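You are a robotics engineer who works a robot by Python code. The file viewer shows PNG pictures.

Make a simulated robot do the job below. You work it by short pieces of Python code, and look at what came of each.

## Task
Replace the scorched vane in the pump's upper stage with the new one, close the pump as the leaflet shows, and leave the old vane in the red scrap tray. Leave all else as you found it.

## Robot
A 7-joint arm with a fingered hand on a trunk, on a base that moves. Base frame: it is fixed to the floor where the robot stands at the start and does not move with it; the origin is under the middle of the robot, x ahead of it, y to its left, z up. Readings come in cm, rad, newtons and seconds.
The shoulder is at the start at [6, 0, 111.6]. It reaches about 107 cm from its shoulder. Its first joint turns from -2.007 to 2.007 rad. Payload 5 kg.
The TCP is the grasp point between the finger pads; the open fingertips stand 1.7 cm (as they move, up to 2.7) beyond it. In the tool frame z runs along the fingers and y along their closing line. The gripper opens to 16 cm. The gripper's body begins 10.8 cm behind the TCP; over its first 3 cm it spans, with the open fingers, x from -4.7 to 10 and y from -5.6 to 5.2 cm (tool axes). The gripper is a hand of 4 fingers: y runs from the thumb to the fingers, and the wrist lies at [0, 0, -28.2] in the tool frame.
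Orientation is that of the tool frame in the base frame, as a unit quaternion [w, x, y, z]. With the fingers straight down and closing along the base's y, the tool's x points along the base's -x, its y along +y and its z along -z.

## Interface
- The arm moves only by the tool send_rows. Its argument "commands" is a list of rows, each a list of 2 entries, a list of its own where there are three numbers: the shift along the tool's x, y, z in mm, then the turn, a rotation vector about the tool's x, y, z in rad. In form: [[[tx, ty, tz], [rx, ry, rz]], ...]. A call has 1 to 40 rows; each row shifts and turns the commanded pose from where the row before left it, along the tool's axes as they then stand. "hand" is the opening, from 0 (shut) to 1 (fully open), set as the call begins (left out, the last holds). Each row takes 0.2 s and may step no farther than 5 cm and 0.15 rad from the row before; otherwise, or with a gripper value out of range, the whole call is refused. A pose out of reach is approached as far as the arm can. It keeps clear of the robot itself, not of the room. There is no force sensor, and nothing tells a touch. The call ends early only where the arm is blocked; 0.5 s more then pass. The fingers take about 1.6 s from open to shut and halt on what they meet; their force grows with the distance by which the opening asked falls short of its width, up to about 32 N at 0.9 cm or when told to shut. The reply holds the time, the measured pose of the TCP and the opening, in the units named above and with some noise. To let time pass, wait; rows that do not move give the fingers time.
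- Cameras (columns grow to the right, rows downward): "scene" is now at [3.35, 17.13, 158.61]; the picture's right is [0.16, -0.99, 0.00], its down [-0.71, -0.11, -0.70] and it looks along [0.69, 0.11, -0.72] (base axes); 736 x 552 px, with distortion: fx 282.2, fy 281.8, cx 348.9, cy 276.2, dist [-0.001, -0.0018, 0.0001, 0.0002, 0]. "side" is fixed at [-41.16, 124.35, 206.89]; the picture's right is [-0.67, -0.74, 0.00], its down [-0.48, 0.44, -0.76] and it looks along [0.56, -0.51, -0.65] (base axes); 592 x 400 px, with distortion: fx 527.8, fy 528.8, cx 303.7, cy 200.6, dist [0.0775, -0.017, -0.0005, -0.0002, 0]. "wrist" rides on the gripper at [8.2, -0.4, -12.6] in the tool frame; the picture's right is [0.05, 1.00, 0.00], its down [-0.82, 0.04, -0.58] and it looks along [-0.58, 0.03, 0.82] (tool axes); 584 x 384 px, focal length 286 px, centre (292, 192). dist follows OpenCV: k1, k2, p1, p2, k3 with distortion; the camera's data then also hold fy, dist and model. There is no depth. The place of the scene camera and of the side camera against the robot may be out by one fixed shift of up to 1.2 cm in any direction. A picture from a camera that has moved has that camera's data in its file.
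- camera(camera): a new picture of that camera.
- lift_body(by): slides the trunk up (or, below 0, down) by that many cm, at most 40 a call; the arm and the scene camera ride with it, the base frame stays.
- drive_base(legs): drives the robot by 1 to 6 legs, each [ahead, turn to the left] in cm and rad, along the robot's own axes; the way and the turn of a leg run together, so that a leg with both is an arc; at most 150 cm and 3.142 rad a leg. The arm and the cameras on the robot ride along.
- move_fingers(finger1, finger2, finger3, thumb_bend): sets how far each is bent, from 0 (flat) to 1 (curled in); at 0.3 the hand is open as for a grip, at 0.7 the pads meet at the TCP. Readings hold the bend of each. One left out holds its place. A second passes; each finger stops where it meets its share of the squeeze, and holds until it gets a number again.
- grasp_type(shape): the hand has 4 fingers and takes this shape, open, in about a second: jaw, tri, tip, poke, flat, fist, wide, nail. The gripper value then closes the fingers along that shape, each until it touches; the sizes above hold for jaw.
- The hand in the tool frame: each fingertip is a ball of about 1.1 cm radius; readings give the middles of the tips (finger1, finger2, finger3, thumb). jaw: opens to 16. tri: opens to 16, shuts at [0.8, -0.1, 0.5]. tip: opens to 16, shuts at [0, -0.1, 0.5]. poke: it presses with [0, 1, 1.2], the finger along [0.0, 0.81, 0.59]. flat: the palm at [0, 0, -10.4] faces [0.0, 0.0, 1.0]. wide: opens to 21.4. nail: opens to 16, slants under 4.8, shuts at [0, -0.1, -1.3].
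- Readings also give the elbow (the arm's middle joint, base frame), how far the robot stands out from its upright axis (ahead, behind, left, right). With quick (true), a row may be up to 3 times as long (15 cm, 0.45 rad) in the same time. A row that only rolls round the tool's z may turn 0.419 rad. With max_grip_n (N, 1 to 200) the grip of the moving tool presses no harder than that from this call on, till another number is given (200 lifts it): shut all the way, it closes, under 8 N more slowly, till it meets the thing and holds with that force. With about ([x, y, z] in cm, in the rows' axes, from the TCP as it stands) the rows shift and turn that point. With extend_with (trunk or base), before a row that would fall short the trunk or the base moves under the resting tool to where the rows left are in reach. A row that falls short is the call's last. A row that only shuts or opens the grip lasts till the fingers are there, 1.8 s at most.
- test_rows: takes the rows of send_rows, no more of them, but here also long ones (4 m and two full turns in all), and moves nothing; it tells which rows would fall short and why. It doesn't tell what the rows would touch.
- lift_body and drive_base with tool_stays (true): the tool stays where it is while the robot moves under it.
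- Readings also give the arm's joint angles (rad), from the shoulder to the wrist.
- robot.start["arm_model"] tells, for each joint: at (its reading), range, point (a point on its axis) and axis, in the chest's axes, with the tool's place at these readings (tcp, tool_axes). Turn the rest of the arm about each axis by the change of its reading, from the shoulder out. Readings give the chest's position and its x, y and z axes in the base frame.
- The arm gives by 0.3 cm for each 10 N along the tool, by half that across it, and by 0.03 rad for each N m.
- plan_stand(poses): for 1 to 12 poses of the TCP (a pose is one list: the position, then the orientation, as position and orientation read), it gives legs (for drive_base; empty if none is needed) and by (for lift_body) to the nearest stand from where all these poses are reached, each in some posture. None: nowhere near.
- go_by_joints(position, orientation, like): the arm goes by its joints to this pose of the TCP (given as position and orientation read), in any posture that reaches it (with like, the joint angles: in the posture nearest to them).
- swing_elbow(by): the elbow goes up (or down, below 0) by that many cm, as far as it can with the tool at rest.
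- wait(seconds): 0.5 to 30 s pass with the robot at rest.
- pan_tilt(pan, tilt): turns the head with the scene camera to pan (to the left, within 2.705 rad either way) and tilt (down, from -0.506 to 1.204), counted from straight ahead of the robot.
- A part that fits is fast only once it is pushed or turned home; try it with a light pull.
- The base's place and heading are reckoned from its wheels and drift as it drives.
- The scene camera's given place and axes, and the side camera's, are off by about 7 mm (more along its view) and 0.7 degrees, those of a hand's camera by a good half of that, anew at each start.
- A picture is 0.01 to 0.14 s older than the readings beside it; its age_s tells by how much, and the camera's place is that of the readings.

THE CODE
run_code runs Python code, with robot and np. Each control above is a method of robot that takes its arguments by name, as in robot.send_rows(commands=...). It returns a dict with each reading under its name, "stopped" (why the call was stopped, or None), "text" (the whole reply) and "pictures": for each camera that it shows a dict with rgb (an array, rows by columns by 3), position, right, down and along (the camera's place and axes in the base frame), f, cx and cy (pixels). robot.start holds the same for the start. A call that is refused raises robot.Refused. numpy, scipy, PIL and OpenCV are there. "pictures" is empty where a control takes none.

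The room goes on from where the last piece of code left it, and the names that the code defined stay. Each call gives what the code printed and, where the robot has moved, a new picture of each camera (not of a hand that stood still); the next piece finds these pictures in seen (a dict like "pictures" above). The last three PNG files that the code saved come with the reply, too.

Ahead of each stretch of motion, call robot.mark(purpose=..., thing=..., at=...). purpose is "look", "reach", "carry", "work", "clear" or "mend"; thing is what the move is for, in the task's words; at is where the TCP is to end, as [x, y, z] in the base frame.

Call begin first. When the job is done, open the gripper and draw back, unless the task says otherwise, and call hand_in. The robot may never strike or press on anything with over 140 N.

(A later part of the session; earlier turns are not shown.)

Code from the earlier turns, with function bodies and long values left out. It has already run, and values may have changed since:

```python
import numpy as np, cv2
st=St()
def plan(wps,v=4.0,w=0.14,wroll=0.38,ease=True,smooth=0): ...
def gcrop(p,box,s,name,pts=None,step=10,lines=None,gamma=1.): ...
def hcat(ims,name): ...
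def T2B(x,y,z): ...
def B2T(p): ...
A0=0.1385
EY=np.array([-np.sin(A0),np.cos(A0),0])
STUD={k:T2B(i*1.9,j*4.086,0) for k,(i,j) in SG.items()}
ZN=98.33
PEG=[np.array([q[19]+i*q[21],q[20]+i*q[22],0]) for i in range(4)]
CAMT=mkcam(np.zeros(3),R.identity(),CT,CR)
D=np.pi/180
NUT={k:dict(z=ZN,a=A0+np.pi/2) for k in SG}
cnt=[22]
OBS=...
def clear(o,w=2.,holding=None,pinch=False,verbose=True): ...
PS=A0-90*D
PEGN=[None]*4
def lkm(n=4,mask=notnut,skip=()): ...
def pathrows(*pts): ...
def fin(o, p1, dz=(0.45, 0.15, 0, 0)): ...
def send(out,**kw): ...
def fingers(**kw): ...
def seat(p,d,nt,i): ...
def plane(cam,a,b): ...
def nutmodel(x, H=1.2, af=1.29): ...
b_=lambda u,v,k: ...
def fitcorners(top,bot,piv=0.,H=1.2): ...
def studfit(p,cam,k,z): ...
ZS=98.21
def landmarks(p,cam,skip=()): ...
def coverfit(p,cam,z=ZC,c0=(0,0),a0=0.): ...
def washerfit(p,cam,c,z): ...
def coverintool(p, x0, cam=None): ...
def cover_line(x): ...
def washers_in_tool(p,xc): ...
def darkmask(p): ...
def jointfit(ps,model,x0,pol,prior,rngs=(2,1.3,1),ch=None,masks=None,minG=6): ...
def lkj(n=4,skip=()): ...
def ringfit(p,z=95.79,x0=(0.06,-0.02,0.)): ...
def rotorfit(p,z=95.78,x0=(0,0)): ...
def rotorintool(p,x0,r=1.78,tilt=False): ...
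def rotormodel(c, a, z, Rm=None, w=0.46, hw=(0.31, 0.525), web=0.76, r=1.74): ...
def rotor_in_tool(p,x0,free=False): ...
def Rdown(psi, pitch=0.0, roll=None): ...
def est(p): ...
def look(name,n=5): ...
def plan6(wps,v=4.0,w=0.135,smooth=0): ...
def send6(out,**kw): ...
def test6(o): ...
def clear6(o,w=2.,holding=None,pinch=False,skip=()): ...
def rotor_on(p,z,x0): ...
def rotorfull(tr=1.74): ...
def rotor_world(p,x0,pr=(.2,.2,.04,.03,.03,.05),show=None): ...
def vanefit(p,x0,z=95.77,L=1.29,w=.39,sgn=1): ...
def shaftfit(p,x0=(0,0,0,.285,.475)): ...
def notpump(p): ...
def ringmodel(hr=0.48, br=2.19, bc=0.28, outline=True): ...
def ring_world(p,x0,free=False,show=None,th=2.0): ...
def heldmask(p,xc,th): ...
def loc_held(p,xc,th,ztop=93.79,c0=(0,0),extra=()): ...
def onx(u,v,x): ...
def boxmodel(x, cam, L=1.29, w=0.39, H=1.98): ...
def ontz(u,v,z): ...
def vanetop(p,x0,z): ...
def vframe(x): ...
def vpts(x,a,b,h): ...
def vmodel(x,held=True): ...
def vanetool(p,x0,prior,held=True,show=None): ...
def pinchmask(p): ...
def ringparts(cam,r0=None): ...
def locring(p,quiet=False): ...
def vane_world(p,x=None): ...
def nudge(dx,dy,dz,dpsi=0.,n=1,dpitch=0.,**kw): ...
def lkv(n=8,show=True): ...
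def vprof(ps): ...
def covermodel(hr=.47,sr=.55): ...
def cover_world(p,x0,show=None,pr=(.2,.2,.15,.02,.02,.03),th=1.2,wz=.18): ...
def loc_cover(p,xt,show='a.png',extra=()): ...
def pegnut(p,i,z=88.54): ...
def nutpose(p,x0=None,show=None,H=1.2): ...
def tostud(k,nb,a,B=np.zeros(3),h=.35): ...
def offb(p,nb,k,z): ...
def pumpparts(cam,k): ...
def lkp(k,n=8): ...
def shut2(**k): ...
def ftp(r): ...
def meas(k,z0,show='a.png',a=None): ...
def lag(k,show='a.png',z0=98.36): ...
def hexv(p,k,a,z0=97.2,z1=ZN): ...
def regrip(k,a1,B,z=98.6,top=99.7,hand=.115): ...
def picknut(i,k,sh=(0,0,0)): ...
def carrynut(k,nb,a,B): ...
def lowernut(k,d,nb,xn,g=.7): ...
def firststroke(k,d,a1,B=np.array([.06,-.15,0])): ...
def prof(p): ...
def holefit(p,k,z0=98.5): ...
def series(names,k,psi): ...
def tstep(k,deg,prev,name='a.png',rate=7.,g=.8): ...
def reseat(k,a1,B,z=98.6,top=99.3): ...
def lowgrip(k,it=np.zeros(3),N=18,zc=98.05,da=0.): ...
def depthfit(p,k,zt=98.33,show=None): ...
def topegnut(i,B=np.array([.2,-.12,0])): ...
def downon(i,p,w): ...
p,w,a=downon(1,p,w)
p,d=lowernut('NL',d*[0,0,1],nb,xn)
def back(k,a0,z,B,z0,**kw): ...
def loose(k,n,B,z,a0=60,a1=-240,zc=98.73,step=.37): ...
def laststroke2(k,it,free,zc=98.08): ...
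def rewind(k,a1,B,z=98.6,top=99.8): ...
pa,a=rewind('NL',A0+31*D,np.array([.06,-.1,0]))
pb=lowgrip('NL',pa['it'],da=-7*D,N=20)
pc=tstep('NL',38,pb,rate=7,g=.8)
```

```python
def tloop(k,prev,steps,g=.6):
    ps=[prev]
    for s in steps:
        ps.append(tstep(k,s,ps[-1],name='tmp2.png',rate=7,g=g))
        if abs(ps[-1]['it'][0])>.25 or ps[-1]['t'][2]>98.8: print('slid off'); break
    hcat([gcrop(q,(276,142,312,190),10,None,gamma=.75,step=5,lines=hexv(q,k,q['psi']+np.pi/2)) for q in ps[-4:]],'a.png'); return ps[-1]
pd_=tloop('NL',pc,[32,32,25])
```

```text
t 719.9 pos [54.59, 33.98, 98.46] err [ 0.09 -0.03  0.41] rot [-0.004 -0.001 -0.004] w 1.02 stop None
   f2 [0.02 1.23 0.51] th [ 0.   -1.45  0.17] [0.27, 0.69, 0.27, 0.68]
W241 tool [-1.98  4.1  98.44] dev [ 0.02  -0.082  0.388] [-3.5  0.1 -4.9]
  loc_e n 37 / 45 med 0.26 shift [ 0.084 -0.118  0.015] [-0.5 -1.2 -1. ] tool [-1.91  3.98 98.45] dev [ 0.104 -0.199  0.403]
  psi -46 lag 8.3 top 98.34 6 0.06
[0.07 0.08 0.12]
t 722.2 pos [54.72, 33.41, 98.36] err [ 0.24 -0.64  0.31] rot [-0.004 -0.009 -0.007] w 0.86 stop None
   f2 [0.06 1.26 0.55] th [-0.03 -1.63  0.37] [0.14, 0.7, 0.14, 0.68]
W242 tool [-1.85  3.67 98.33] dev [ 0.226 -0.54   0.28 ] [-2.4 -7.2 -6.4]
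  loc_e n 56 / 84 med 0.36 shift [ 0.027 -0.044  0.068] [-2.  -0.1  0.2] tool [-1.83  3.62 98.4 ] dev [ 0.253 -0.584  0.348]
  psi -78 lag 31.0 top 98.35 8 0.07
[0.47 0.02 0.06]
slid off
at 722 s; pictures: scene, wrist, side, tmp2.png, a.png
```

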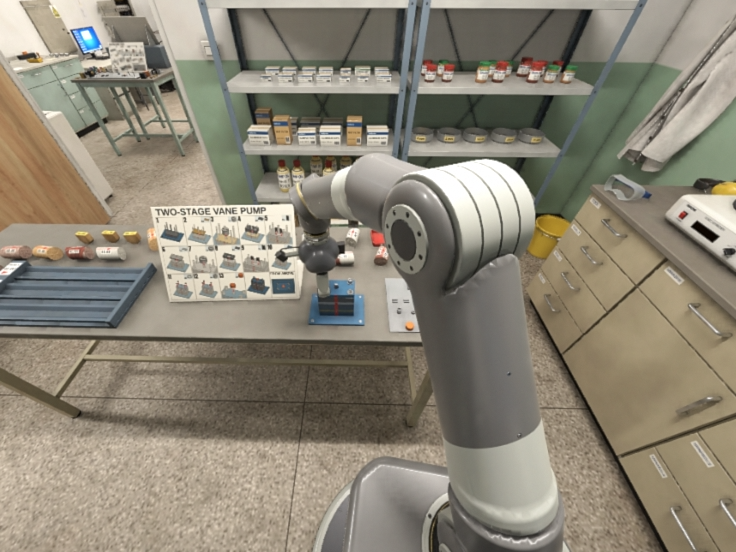

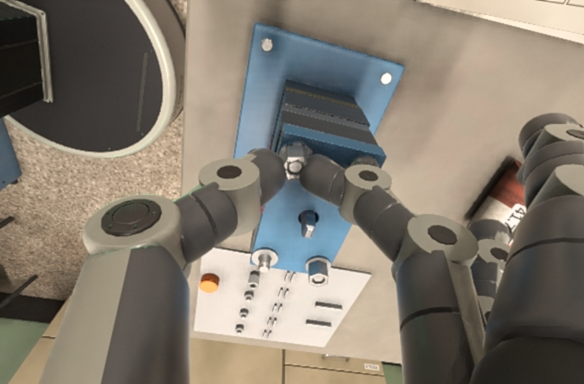

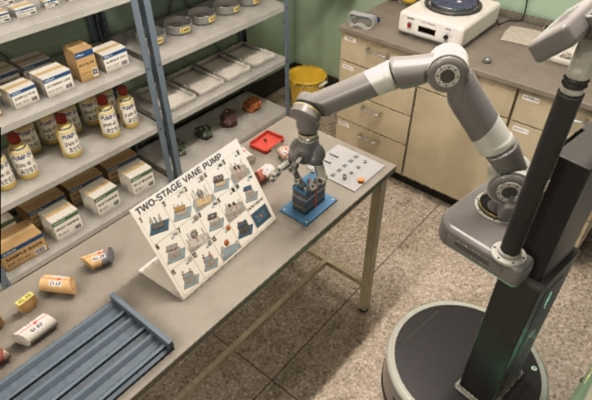

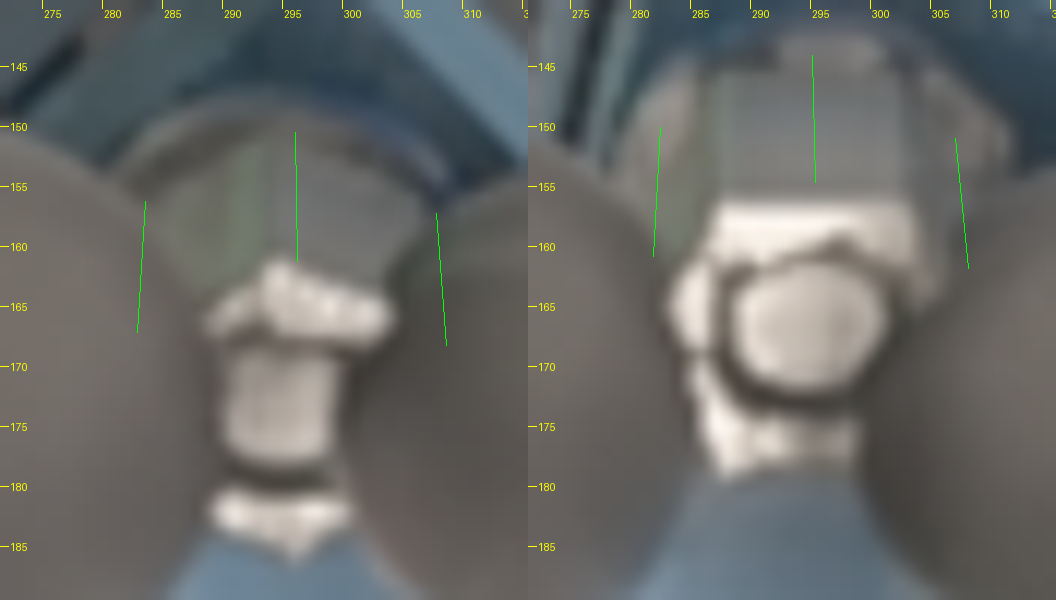

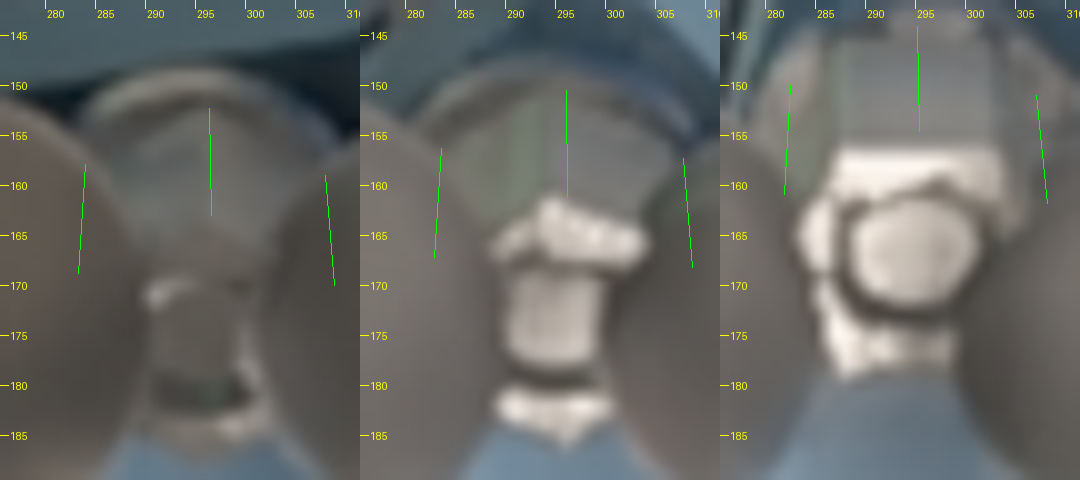

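```python
pa,a=reseat('NL',A0-46*D,np.array([.06,-.13,0])); depthfit(pa,'NL')
assert abs(a)<10*D
pb=lowgrip('NL',pa['it'],da=a+1*D,N=20)
assert pb['t'][2]<98.75
pc=tstep('NL',20,pb,rate=6,g=.8)
```

```text
t 724.4 pos [54.55, 33.97, 98.71] err [ 0.01 -0.08  0.11] rot [-0.001 -0.004 -0.008] w 1.89 stop None
   f2 [0.03 2.06 0.65] th [-0.01 -2.18  0.4 ] [0.02, 0.65, 0.02, 0.65]
W243 tool [-1.91  4.14 98.67] dev [ 0.04  -0.075  0.074] [-1.2 -1.8 -5.9]
  loc_e n 49 / 57 med 0.29 shift [ 0.004 -0.061 -0.041] [-1.7 -0.4 -0.2] tool [-1.92  4.08 98.63] dev [ 0.044 -0.136  0.033]
  psi -46 lag -2.7 top 98.31 31 0.13
[-0.01  0.01  0.3 ]
[153, 109, 116, 131, 153, 171, 176, 181, 192, 207, 205, 144, 74, 56, 115, 204, 235, 228, 202, 154, 119, 115]
  nut top over stud 0.127 r 0.325 xy [-0.02 -0.  ] 28 0.07
t 725.2 pos [54.6, 34.09, 98.43] err [0.05 0.04 0.38] rot [-0.001 -0.004  0.001] w 1.42 stop None
t 726.1 pos [54.56, 33.89, 98.41] err [ 0.01 -0.16  0.36] rot [ 0.001 -0.004  0.001] w 1.12 stop None
   f2 [-0.01  1.08  0.37] th [-0.06 -1.27  0.15] [0.16, 0.7, 0.25, 0.68]
W244 tool [-1.95  4.12 98.36] dev [-0.001 -0.102  0.312] [-1.2 -3.1 -1. ]
  loc_e n 38 / 44 med 0.08 shift [ 0.061 -0.056  0.057] [ 0.1 -1.1 -1.2] tool [-1.89  4.06 98.42] dev [ 0.06  -0.158  0.37 ]
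  psi -48 lag -3.0 top 98.36 1 0.01
[0.02 0.01 0.09]
t 728.2 pos [54.44, 34.3, 98.36] err [-0.1   0.23  0.31] rot [ 0.     0.    -0.001] w 1.16 stop None
   f2 [0.03 1.15 0.37] th [-0.01 -1.47  0.23] [0.22, 0.7, 0.28, 0.67]
W245 tool [-2.01  4.48 98.33] dev [-0.105  0.222  0.278] [ 0.6  0.7 -1. ]
  loc_e n 53 / 69 med 0.42 shift [ 0.012 -0.112  0.037] [-1.7 -0.3 -0.2] tool [-2.02  4.36 98.36] dev [-0.092  0.109  0.314]
  psi -68 lag -9.9 top 98.36 2 0.01
[-0.3   0.    0.03]
at 728 s; pictures: scene, wrist, side, a.png
```

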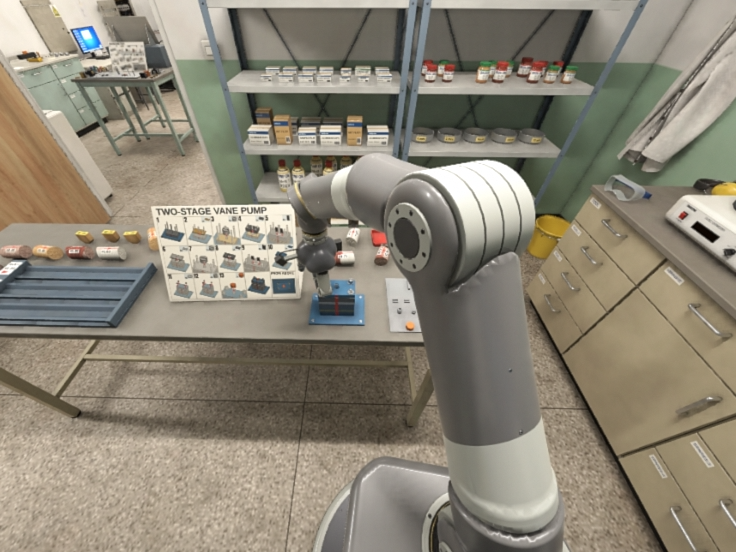

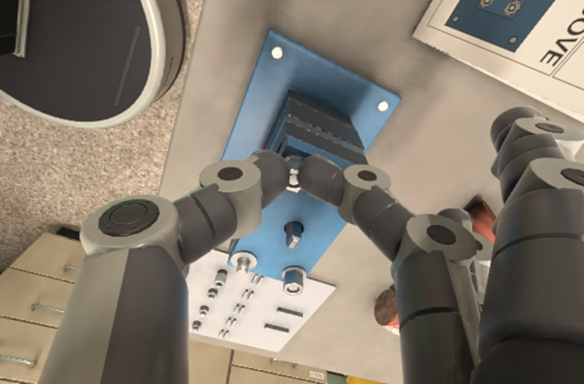

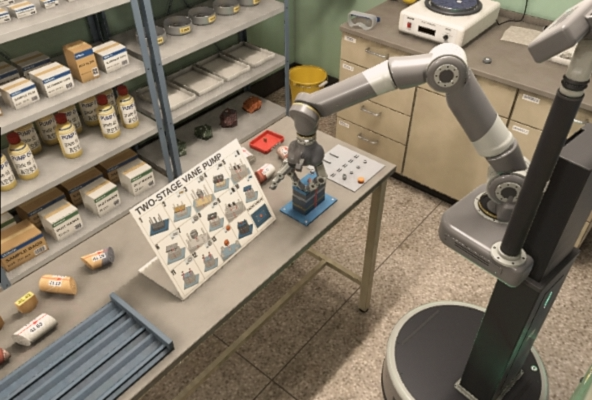

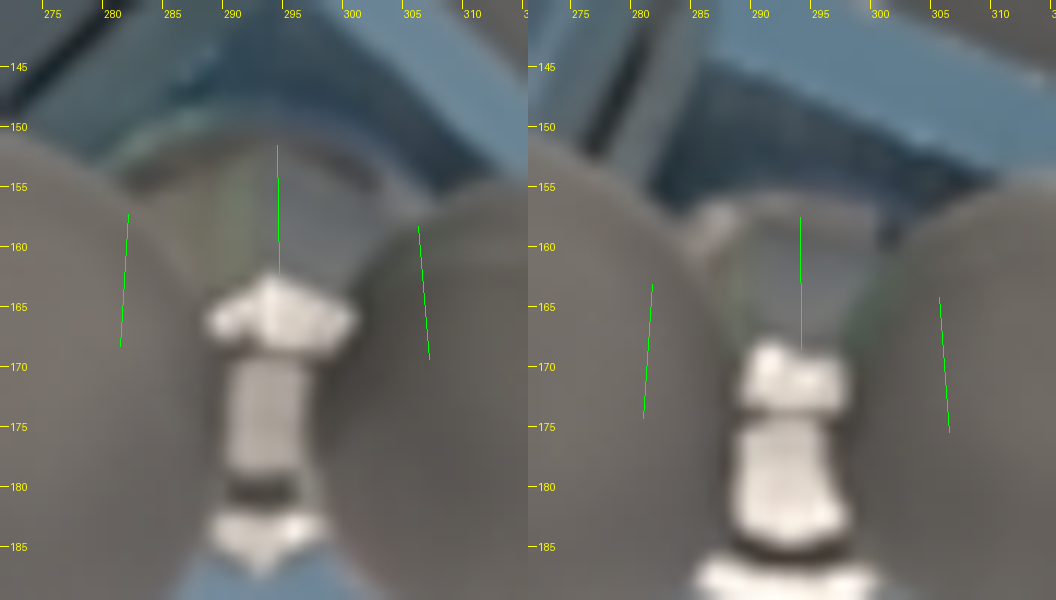

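```python
robot.mark(purpose='clear',thing='nut',at=list(STUD['NL']+[0,0,100]))
p1=STUD['NL']+[-.03,.08,99.9]; a0=st.psi
r=send(np.array([np.r_[st.p+[0,0,.55],a0,0],np.r_[st.p+[0,0,.9],a0,0],np.r_[p1-[0,0,.4],a0,0],np.r_[p1,a0,0]]),hand=0.125,max_grip_n=10); ftp(r)
pa,a=lag('NL',None,z0=98.3); x,im=depthfit(pa,'NL',show='a.png')
```

```text
t 729.5 pos [54.71, 33.88, 99.87] err [ 0.14 -0.12 -0.03] rot [-0.002  0.001 -0.003] w 1.85 stop None
   f2 [-0.01  2.02  0.55] th [ 0.01 -2.24  0.41] [0.04, 0.65, 0.04, 0.65]
W246 tool [-1.78  4.02 99.86] dev [ 0.154 -0.126 -0.044] [-1.5  2.2 -3.3]
  loc_e n 53 / 85 med 0.38 shift [ 0.019 -0.119  0.033] [-0.5 -1.  -0.8] tool [-1.78  3.9  99.89] dev [ 0.173 -0.246 -0.01 ]
  psi -68 lag 12.8 top 98.32 31 0.14
  nut top over stud 0.073 r 0.316 xy [-0.01 -0.02] 28 0.08
at 729 s; pictures: scene, wrist, side, a.png
```

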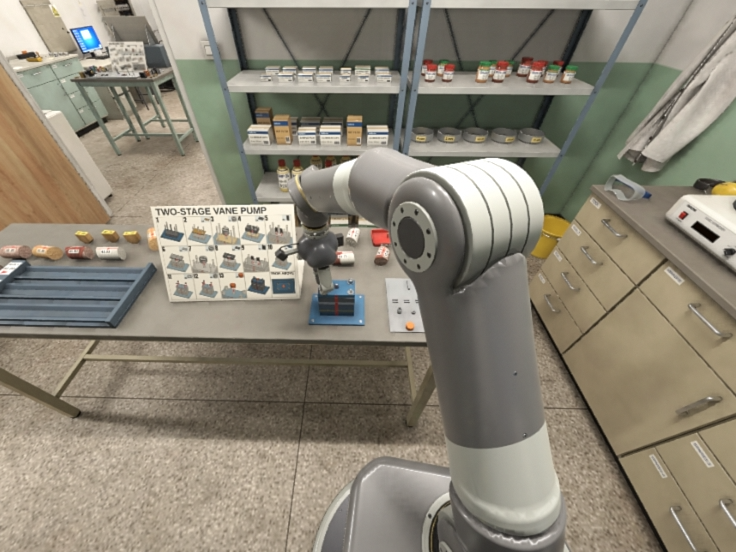

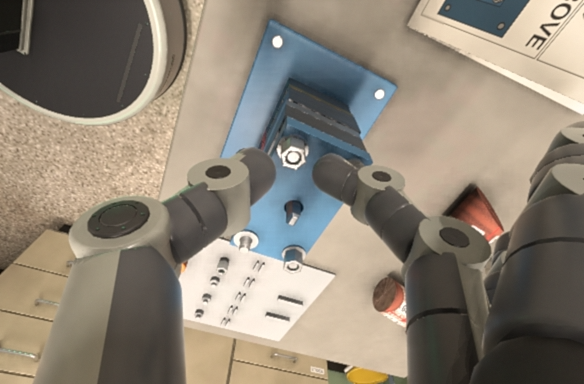

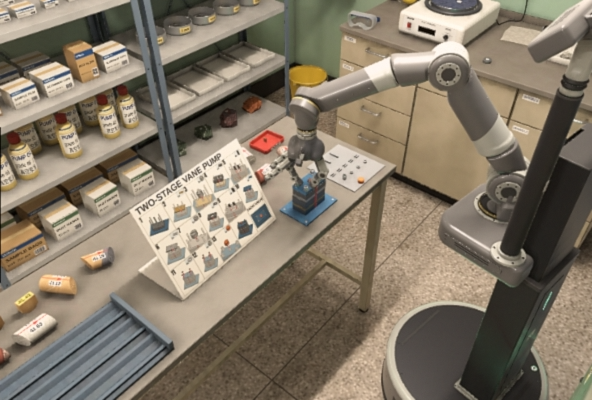

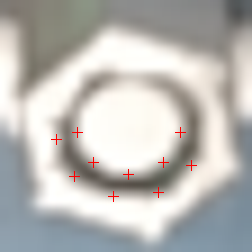

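```python
NUT['NL']=dict(z=98.32,a=A0+(-55+90)*D)
p,w,a=topegnut(0,B=np.array([.1,-.14,0]))
assert abs(a-A0)<.15
p,w,a=downon(0,p,w)
```

```text
clear {'pump': 1.6, 'table': 1.9, 'nut0': 0.6}
Traceback (most recent call last):
  File "code261", line 2, in <module>
    p,w,a=topegnut(0,B=np.array([.1,-.14,0]))
          ~~~~~~~~^^^^^^^^^^^^^^^^^^^^^^^^^^^
  File "code245", line 8, in topegnut
    assert c['pump']>.5 and c['leaf']>.8 and min(c['core1'],c['core2'])>.8 and np.hypot(*(o[0,:2]-st.p[:2]))<.15
           ^^^^^^^^^^^^^^^^^^^^^^^^^^^^^^^^^^^^^^^^^^^^^^^^^^^^^^^^^^^^^^^^^^^^^^^^^^^^^^^^^^^^^^^^^^^^^^^^^^^^^
AssertionError
at 729 s; pictures: none, as the robot has not moved
```

```python
def topegnut(i,B=np.array([.2,-.12,0])):
    robot.mark(purpose='reach',thing='nut',at=list(PEG[i]+[0,0,88.6]))
    tgt=PEG[i]+[0,0,90.2]-B; t0=B2T(st.p); a0=st.psi; t1=B2T(tgt); f=lambda s:a0+(PS-a0)*s
    o=plan([(np.r_[st.p[:2],102],f(.1)),(T2B(t0[0]*.6,-10.5,102),f(.75)),(tgt+[0,0,4.5]+1.*EY,PS),(tgt,PS)],smooth=1.5); o=np.vstack([np.r_[st.p+[0,0,.9],a0,0],o,o[-1:]])
    print([B2T(q[:3]).round(1).tolist() for q in o[:4]])
    p_=st.p.copy(),st.psi; st.p,st.psi=o[0][:3],o[0][3]; c=clear(o[1:],2,False,True); st.p,st.psi=p_
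    assert c['pump']>.5 and c['leaf']>.8 and min(c['core1'],c['core2'])>.8
    r=send(o,hand=0.135,max_grip_n=10); ftp(r)
    p=lkm(8); w,a=pegnut(p,i); return p,w,a
p,w,a=topegnut(0,B=np.array([.1,-.14,0]))
assert abs(a-A0)<.15
p,w,a=downon(0,p,w)
```

```text
[[-1.9, 4.2, 100.8], [-1.9, 4.1, 101.5], [-1.8, 1.2, 102.0], [-1.6, -2.5, 102.0]]
clear {'pump': 0.8, 'table': 1.9, 'nut0': 0.6, 'leaf': 2.7}
t 732.3 pos [58.55, 10.84, 90.26] err [-0.07 -0.14  0.06] rot [ 0.003  0.    -0.004] w 2.2 stop None
   f2 [-0.11  2.12  0.64] th [-0.02 -2.41  0.4 ] [0.02, 0.65, 0.02, 0.64]
W247 tool [ -1.18 -19.3   90.17] dev [-0.084 -0.129 -0.026] [ 2.  -0.1 -2.9]
  loc_e n 106 / 113 med 0.19 shift [ 0.011 -0.011 -0.1  ] [ 0.1 -0.1 -0.8] tool [ -1.17 -19.31  90.07] dev [-0.074 -0.139 -0.125]
  pegnut [-0.04 -0.02] ang 0.3 26 0.11 in tool [-0.046  0.136  1.535]
t 733.4 pos [58.59, 10.98, 88.76] err [-0.12  0.01  0.16] rot [ 0.003  0.    -0.001] w 2.2 stop None
W248 tool [ -1.14 -19.2   88.74] dev [-0.143 -0.012  0.14 ] [ 1.7 -0.4 -1.9]
  loc_e n 99 / 103 med 0.18 shift [-0.007 -0.069 -0.095] [ 0.1 -0.  -0.5] tool [ -1.16 -19.27  88.64] dev [-0.149 -0.082  0.045]
  pegnut [-0.04 -0.02] ang 0.6 30 0.17 in tool [-0.087  0.121  0.101]
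at 733 s; pictures: scene, wrist, side, a.png
```

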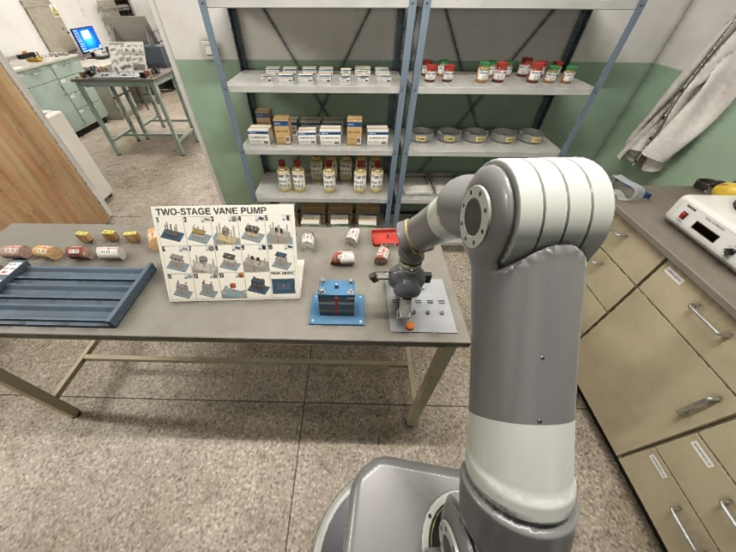

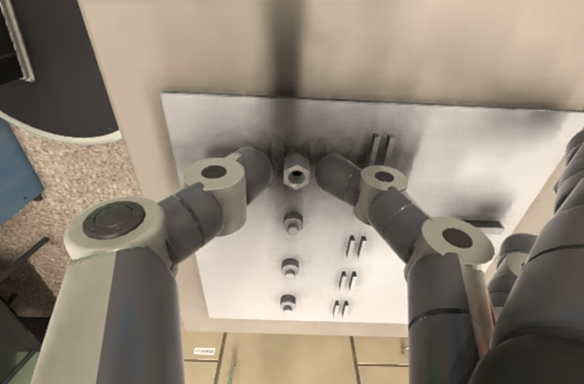

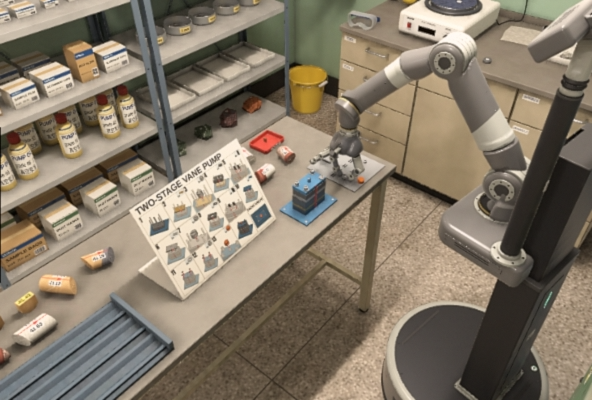

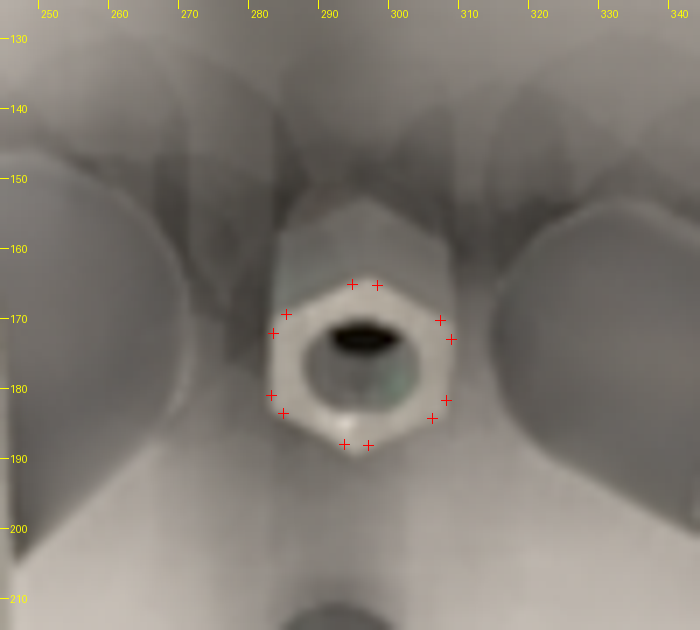

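```python
nudge(.09,-.07,-.07,max_grip_n=14)
r=shut2(finger2=.69,thumb_bend=.683,finger1=.02,finger3=.02)
pa=lkm(6); z0=pa['t'][2]-88.54; xn,nb=nutpose(pa,np.array([0,.03,z0,.03,0,0]),'a.png'); print(z0,r['fingertips'])
```

```text
t 733.9 pos [58.71, 10.81, 88.57] err [-0.1  -0.1   0.04] rot [ 0.003  0.    -0.004] w 2.2 stop None
  shut t 735.1 dev [-0.04 -0.13  0.11] f2 1.44 th -1.77 [0.02, 0.68, 0.02, 0.68]
W249 tool [ -0.98 -19.34  88.58] dev [-0.056 -0.069  0.059] [ 1.2 -0.2 -3.7]
  loc_e n 92 / 99 med 0.19 shift [-0.037 -0.037 -0.035] [0.1 0.1 0.1] tool [ -1.02 -19.37  88.55] dev [-0.093 -0.106  0.024]
  nut in tool top [ 0.107 -0.062 -0.161] rot [0.4 0.2 0.4] bottom [ 0.111 -0.07   1.039] r 0.42 46 0.08
0.009527903259979098 [[3.04, 12.38, -1.51], [-0.04, 1.44, 0.74], [-3.07, 12.43, -1.46], [-0.05, -1.77, 0.54]]
at 735 s; pictures: scene, wrist, side, a.png
```

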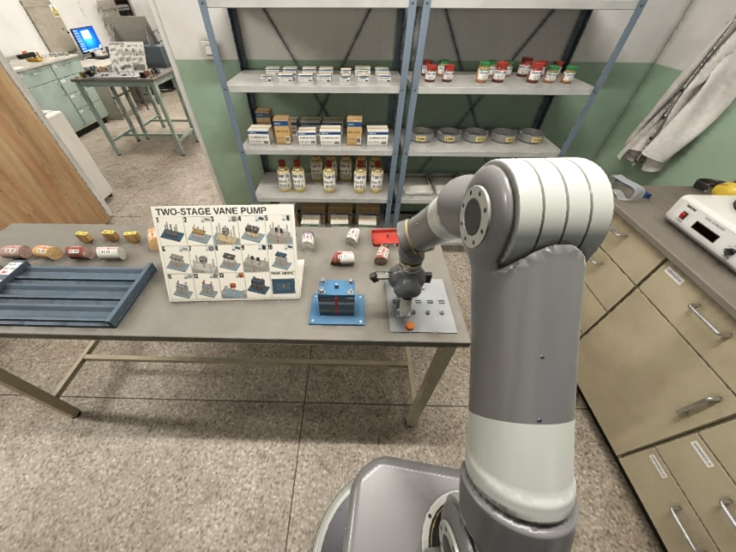

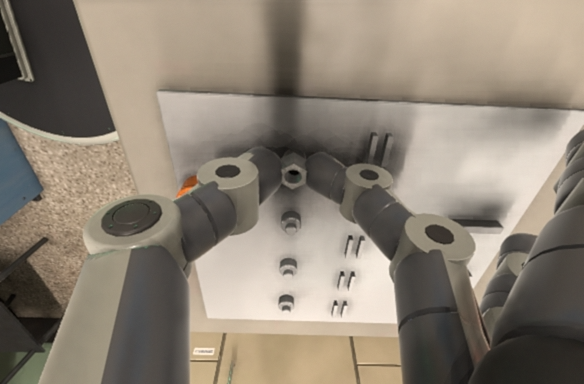

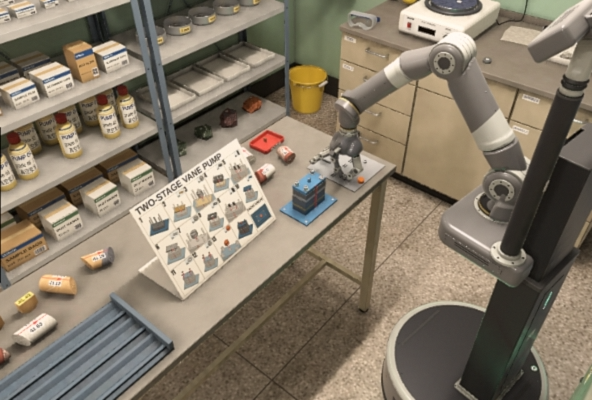

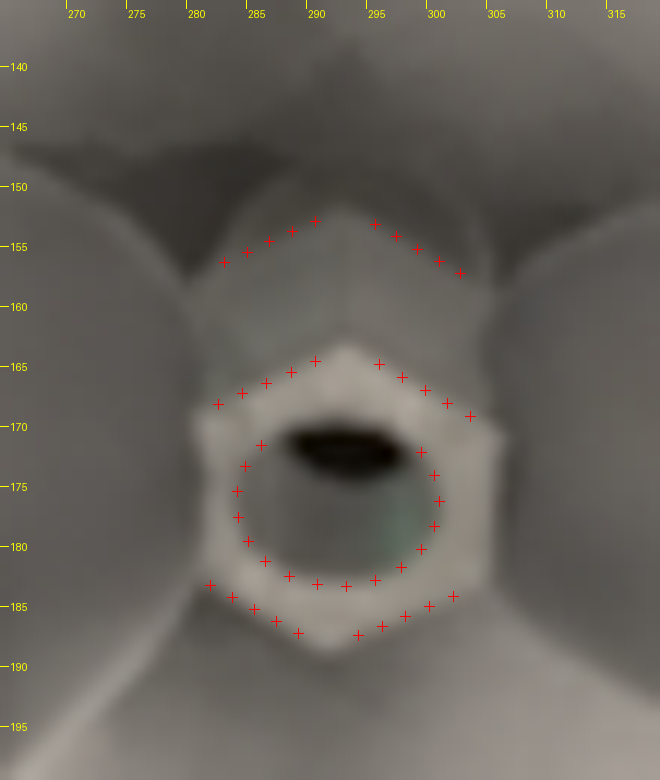

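```python
robot.mark(purpose='carry',thing='nut',at=list(STUD['NR']+[0,0,98.9]))
p0=st.p.copy(); r=send(pathrows(*[p0+[0,0,j] for j in(.3,.8,1.4)])); ftp(r)
PEGN[0]=None; OBS.pop('nut0',None)
p=lkm(8); xn,nb=nutpose(p,np.array([0,-.05,z0,.02,0,0]),'a.png')
v=xn[:3]-CAMT['position']; v/=v[2]; nb=nb+v*(z0-xn[2])*.8; print('z0',z0.round(3),'nb',nb.round(3))
```

```text
t 736.1 pos [58.82, 10.82, 89.82] err [ 0.01 -0.09 -0.11] rot [ 0.002 -0.001 -0.004] w 13.08 stop None
   f2 [-0.03  1.56  0.7 ] th [-0.04 -1.66  0.4 ] [0.02, 0.68, 0.02, 0.68]
W250 tool [ -0.92 -19.35  89.84] dev [-0.003 -0.066 -0.083] [ 1.4 -0.  -3.5]
  loc_e n 98 / 116 med 0.23 shift [-0.049 -0.056 -0.009] [-0.2  0.2  0.1] tool [ -0.98 -19.4   89.83] dev [-0.053 -0.122 -0.093]
  nut in tool top [ 0.008 -0.016  0.022] rot [ 0.8  1.2 -0.1] bottom [ 0.034 -0.033  1.222] r 0.43 41 0.09
z0 0.01 nb [ 0.04  -0.033  1.212]
at 736 s; pictures: scene, wrist, side, a.png
```

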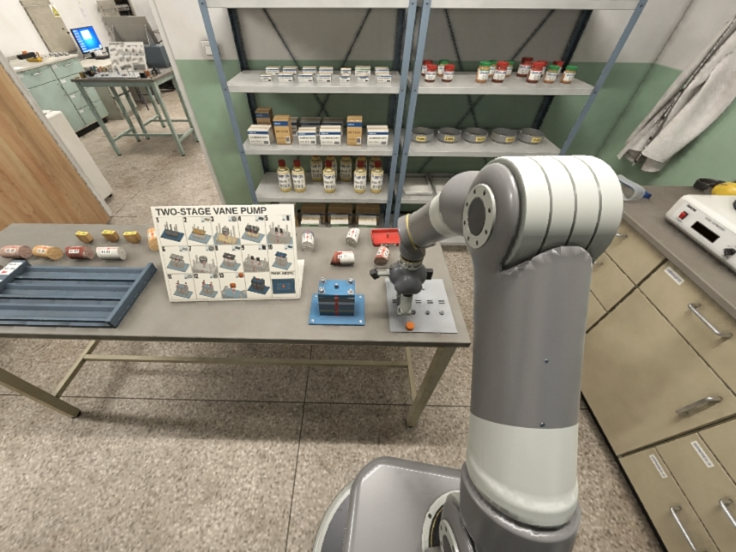

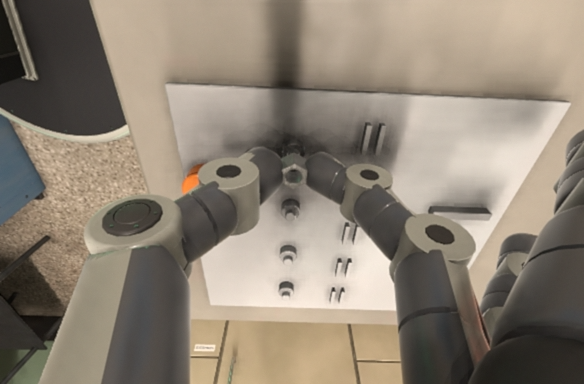

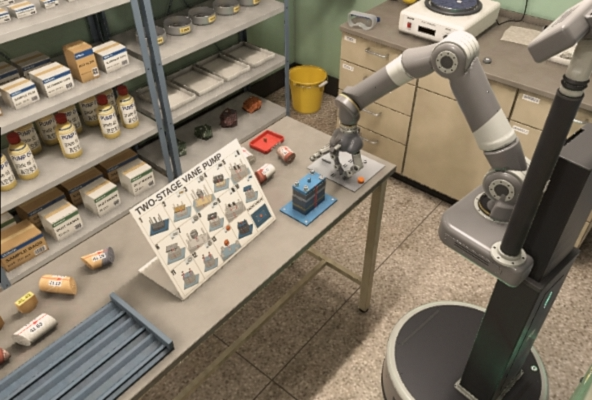

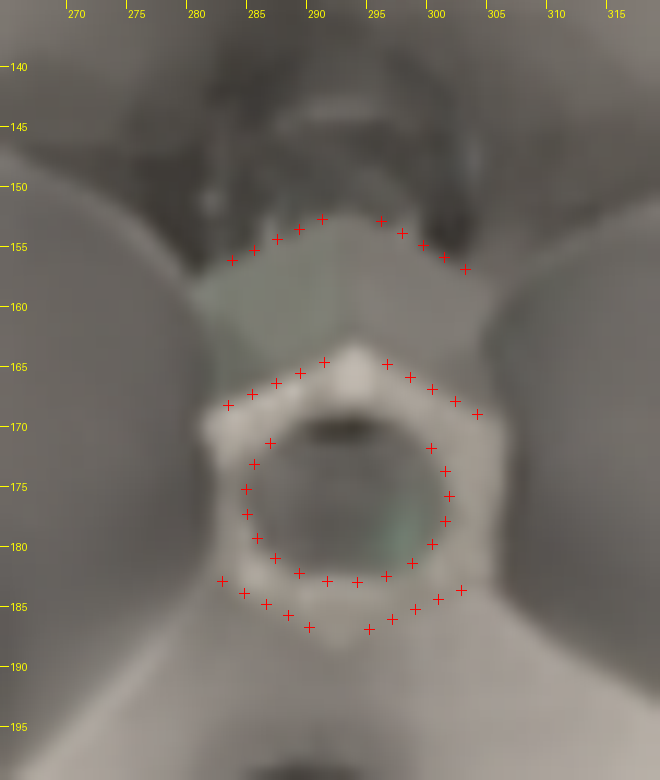

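```python
p,d=carrynut('NR',nb,A0+88*D,np.array([.06,-.16,.06]))
nutpose(p,xn)
```

```text
clear {'pump': 0.1, 'table': 1.6}
clear {'pump': 0.1, 'table': 3.6}
Traceback (most recent call last):
  File "code265", line 1, in <module>
    p,d=carrynut('NR',nb,A0+88*D,np.array([.06,-.16,.06]))
        ~~~~~~~~^^^^^^^^^^^^^^^^^^^^^^^^^^^^^^^^^^^^^^^^^^
  File "code229", line 4, in carrynut
    assert c['pump']>.7 and c2['leaf']>1 and min(c['core1'],c['core2'])>1
           ^^^^^^^^^^^^^^^^^^^^^^^^^^^^^^^^^^^^^^^^^^^^^^^^^^^^^^^^^^^^^^
AssertionError
at 736 s; pictures: none, as the robot has not moved
```

```python
def tostud(k,nb,a,B=np.zeros(3),h=.35):
    tgt=STUD[k]+[0,0,ZS+h]-Rdown(a).apply(nb)-B; t0=B2T(st.p); t1=B2T(tgt); a0=st.psi
    f=lambda s:a0+(a-a0)*s
    wps=[(T2B(t0[0],t0[1],t0[2]+4),f(.06)),(T2B(t0[0]*.7+t1[0]*.3,t0[1]+1.5,101.2),f(.25)),(T2B(t1[0],t1[1]-1.5,102.0),f(.92)),(tgt+[0,0,1.3],a),(tgt+[0,0,.6],a)]
    o=fin(plan(wps,smooth=2.),tgt,(.25,.05,0)); return o
p,d=carrynut('NR',nb,A0+88*D,np.array([.06,-.16,.06]))
nutpose(p,xn)
```

```text
clear {'pump': 1.7, 'table': 1.6}
clear {'pump': 3.2, 'table': 3.6}
t 741.7 pos [55.67, 26.01, 99.67] err [ 0.04 -0.01 -0.04] rot [-0.006 -0.003 -0.007] w 13.07 stop None
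   f2 [-0.03  1.56  0.7 ] th [-0.04 -1.66  0.4 ] [0.02, 0.68, 0.02, 0.68]
W251 tool [-2.06 -3.88 99.62] dev [-0.095 -0.011 -0.091] [-2.9 -3.5 -7.9]
  loc_e n 44 / 84 med 0.42 shift [ 0.074 -0.056 -0.002] [-1.4 -0.7 -1. ] tool [-2.   -3.94 99.62] dev [-0.021 -0.067 -0.093]
  nut bottom off [-0.076  0.088  0.198]
  nut in tool top [-0.004 -0.022  0.036] rot [ 1.3  0.5 -0.1] bottom [ 0.007 -0.049  1.236] r 0.44 44 0.08
at 742 s; pictures: scene, wrist, side, a.png
```

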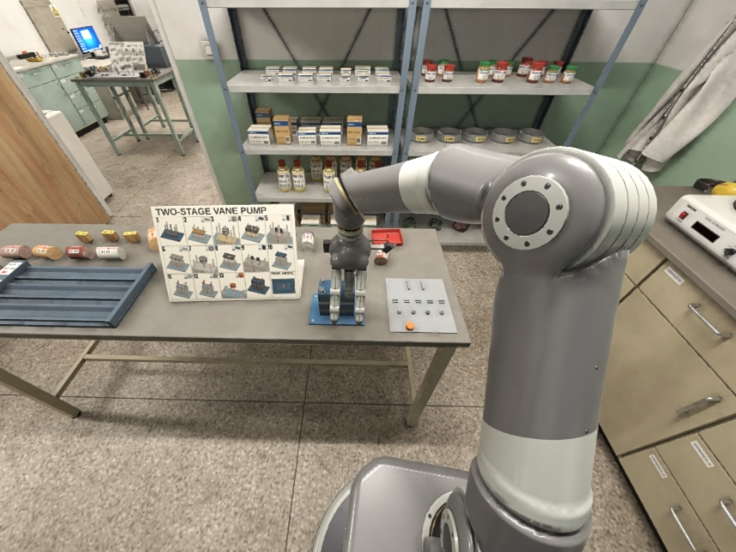

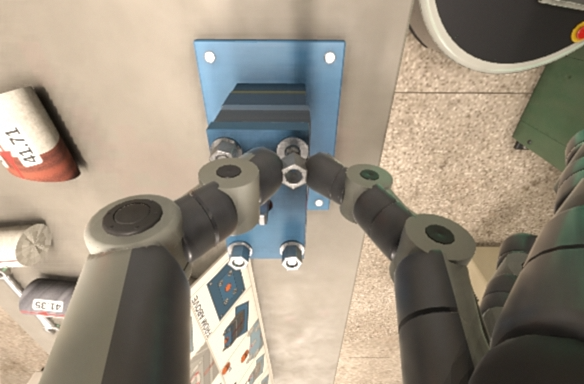

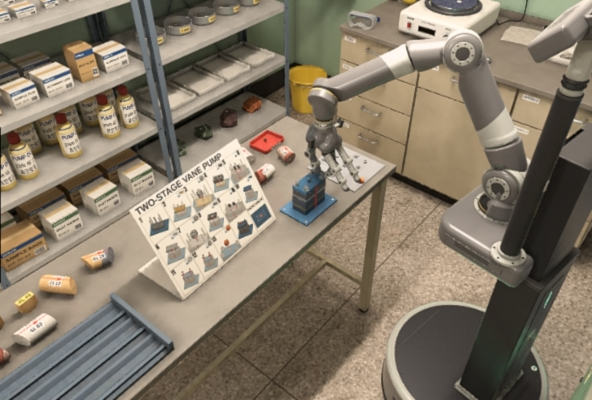

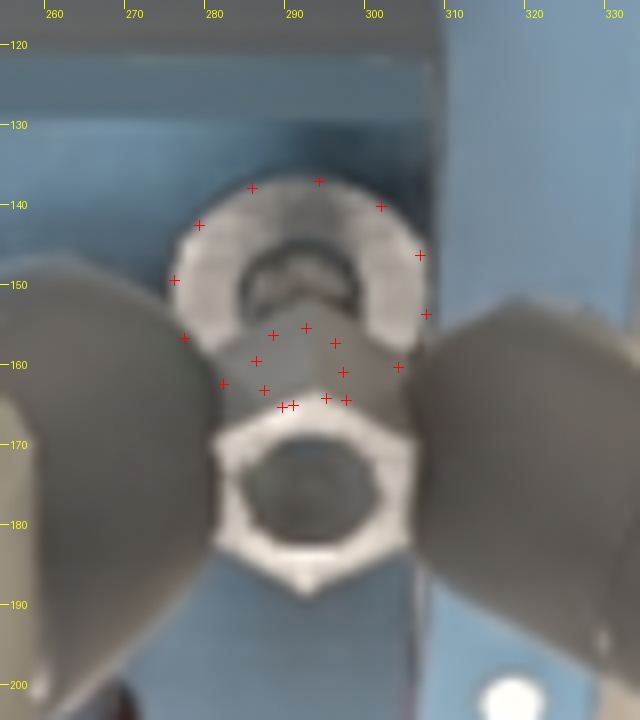

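```python
nb=np.array([.02,-.04,1.22]); d=offb(p,nb,'NR',ZS)
p0=st.p-d*[.75,.75,0]
send(pathrows(*[p0-[0,0,j] for j in(0.,.12,.3,.55)]))
p=lkp('NR'); d=offb(p,nb,'NR',97.63); nutpose(p,xn)
gcrop(p,(255,115,335,205),8,'a.png',gamma=.8)
```

```text
nut bottom off [-0.071  0.108  0.189]
t 742.8 pos [55.72, 25.84, 99.28] err [ 0.03 -0.1   0.12] rot [-0.004 -0.002 -0.002] w 13.07 stop None
W252 tool [-2.02 -4.06 99.25] dev [-0.077 -0.105  0.084] [-3.7 -3.  -1.9]
  loc_e n 37 / 81 med 0.37 shift [ 0.079  0.037 -0.012] [-0.1 -0.6 -0.2] tool [-1.93 -4.03 99.23] dev [ 0.002 -0.068  0.072]
  nut bottom off [0.004 0.027 0.384]
  nut in tool top [ 0.014 -0.02   0.006] rot [ 1.1  1.  -0.3] bottom [ 0.036 -0.043  1.206] r 0.44 45 0.08
at 743 s; pictures: scene, wrist, side, a.png
```

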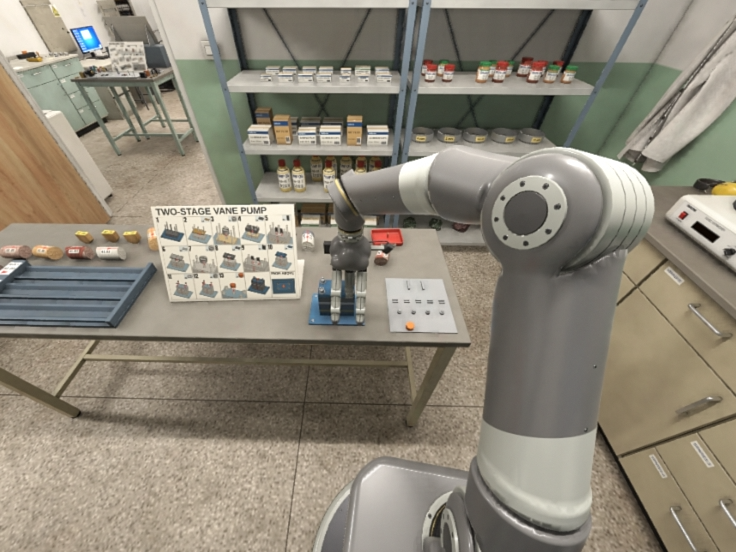

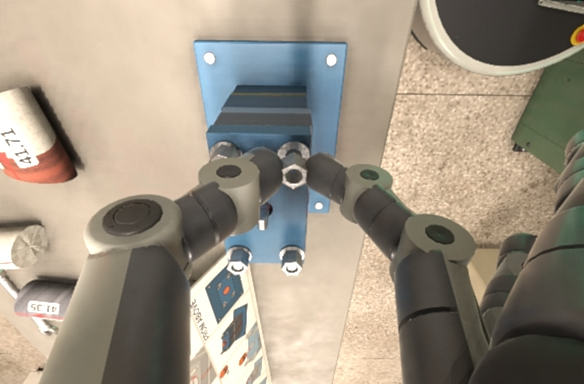

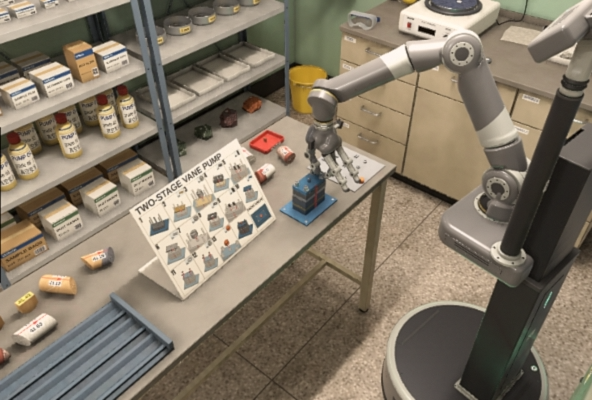

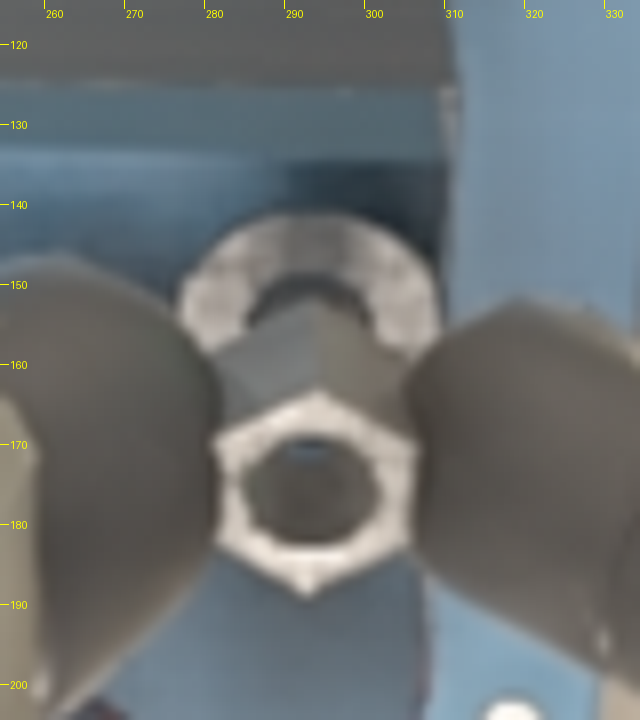

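```python
firststroke('NR',d,A0-240*D,B=np.array([.05,-.1,0]))
p1,z,an=meas('NR',98.75,None)
BNR=np.array([.04,-.12,.03])
p2,z,an=back('NR',A0+60*D,98.78,BNR,98.75,max_grip_n=18); n0='W%d'%cnt[0]; hcat([p1['im'],p2['im']],'a.png')
```

```text
clear {'pump': 1.7}
t 746.9 pos [55.8, 25.7, 98.79] err [ 0.12 -0.23  0.13] rot [-0.003 -0.001 -0.007] w 13.15 stop None
   f2 [0.   1.42 0.73] th [-0.08 -1.79  0.37] [0.02, 0.68, 0.02, 0.68]
W253 tool [-1.98 -4.14 98.7 ] dev [-0.021 -0.16   0.038] [-1.1 -1.1 -5. ]
  loc_e n 21 / 65 med 0.52 shift [ 0.008 -0.017  0.005] [ 0.4 -0.5 -0.2] tool [-1.97 -4.15 98.7 ] dev [-0.013 -0.177  0.043]
  nut NR top 98.816 rise 0.486 angle off -0.8 side 0.012 22 0.09
  in tool [-0.02 -0.1  -0.12]
  shut t 749.3 dev [ 0.03 -0.21  0.  ] f2 2.17 th -2.32 [0.02, 0.65, 0.02, 0.65]
t 752.9 pos [55.68, 25.94, 98.86] err [-0.01 -0.01  0.11] rot [-0.003  0.001  0.003] w 13.61 stop None
   f2 [0.04 2.17 0.7 ] th [-0.02 -2.32  0.32] [0.02, 0.65, 0.02, 0.65]
W254 tool [-2.   -3.93 98.79] dev [-0.083  0.019  0.037] [-2.6 -0.4  0.7]
  loc_e n 35 / 77 med 0.45 shift [ 0.008 -0.114 -0.08 ] [-0.9  0.1 -0. ] tool [-2.01 -4.04 98.71] dev [-0.075 -0.094 -0.043]
  nut NR top 98.847 rise 0.517 angle off -0.3 side -0.002 30 0.08
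  in tool [-0.02 -0.12 -0.14]
at 753 s; pictures: scene, wrist, side, a.png
```

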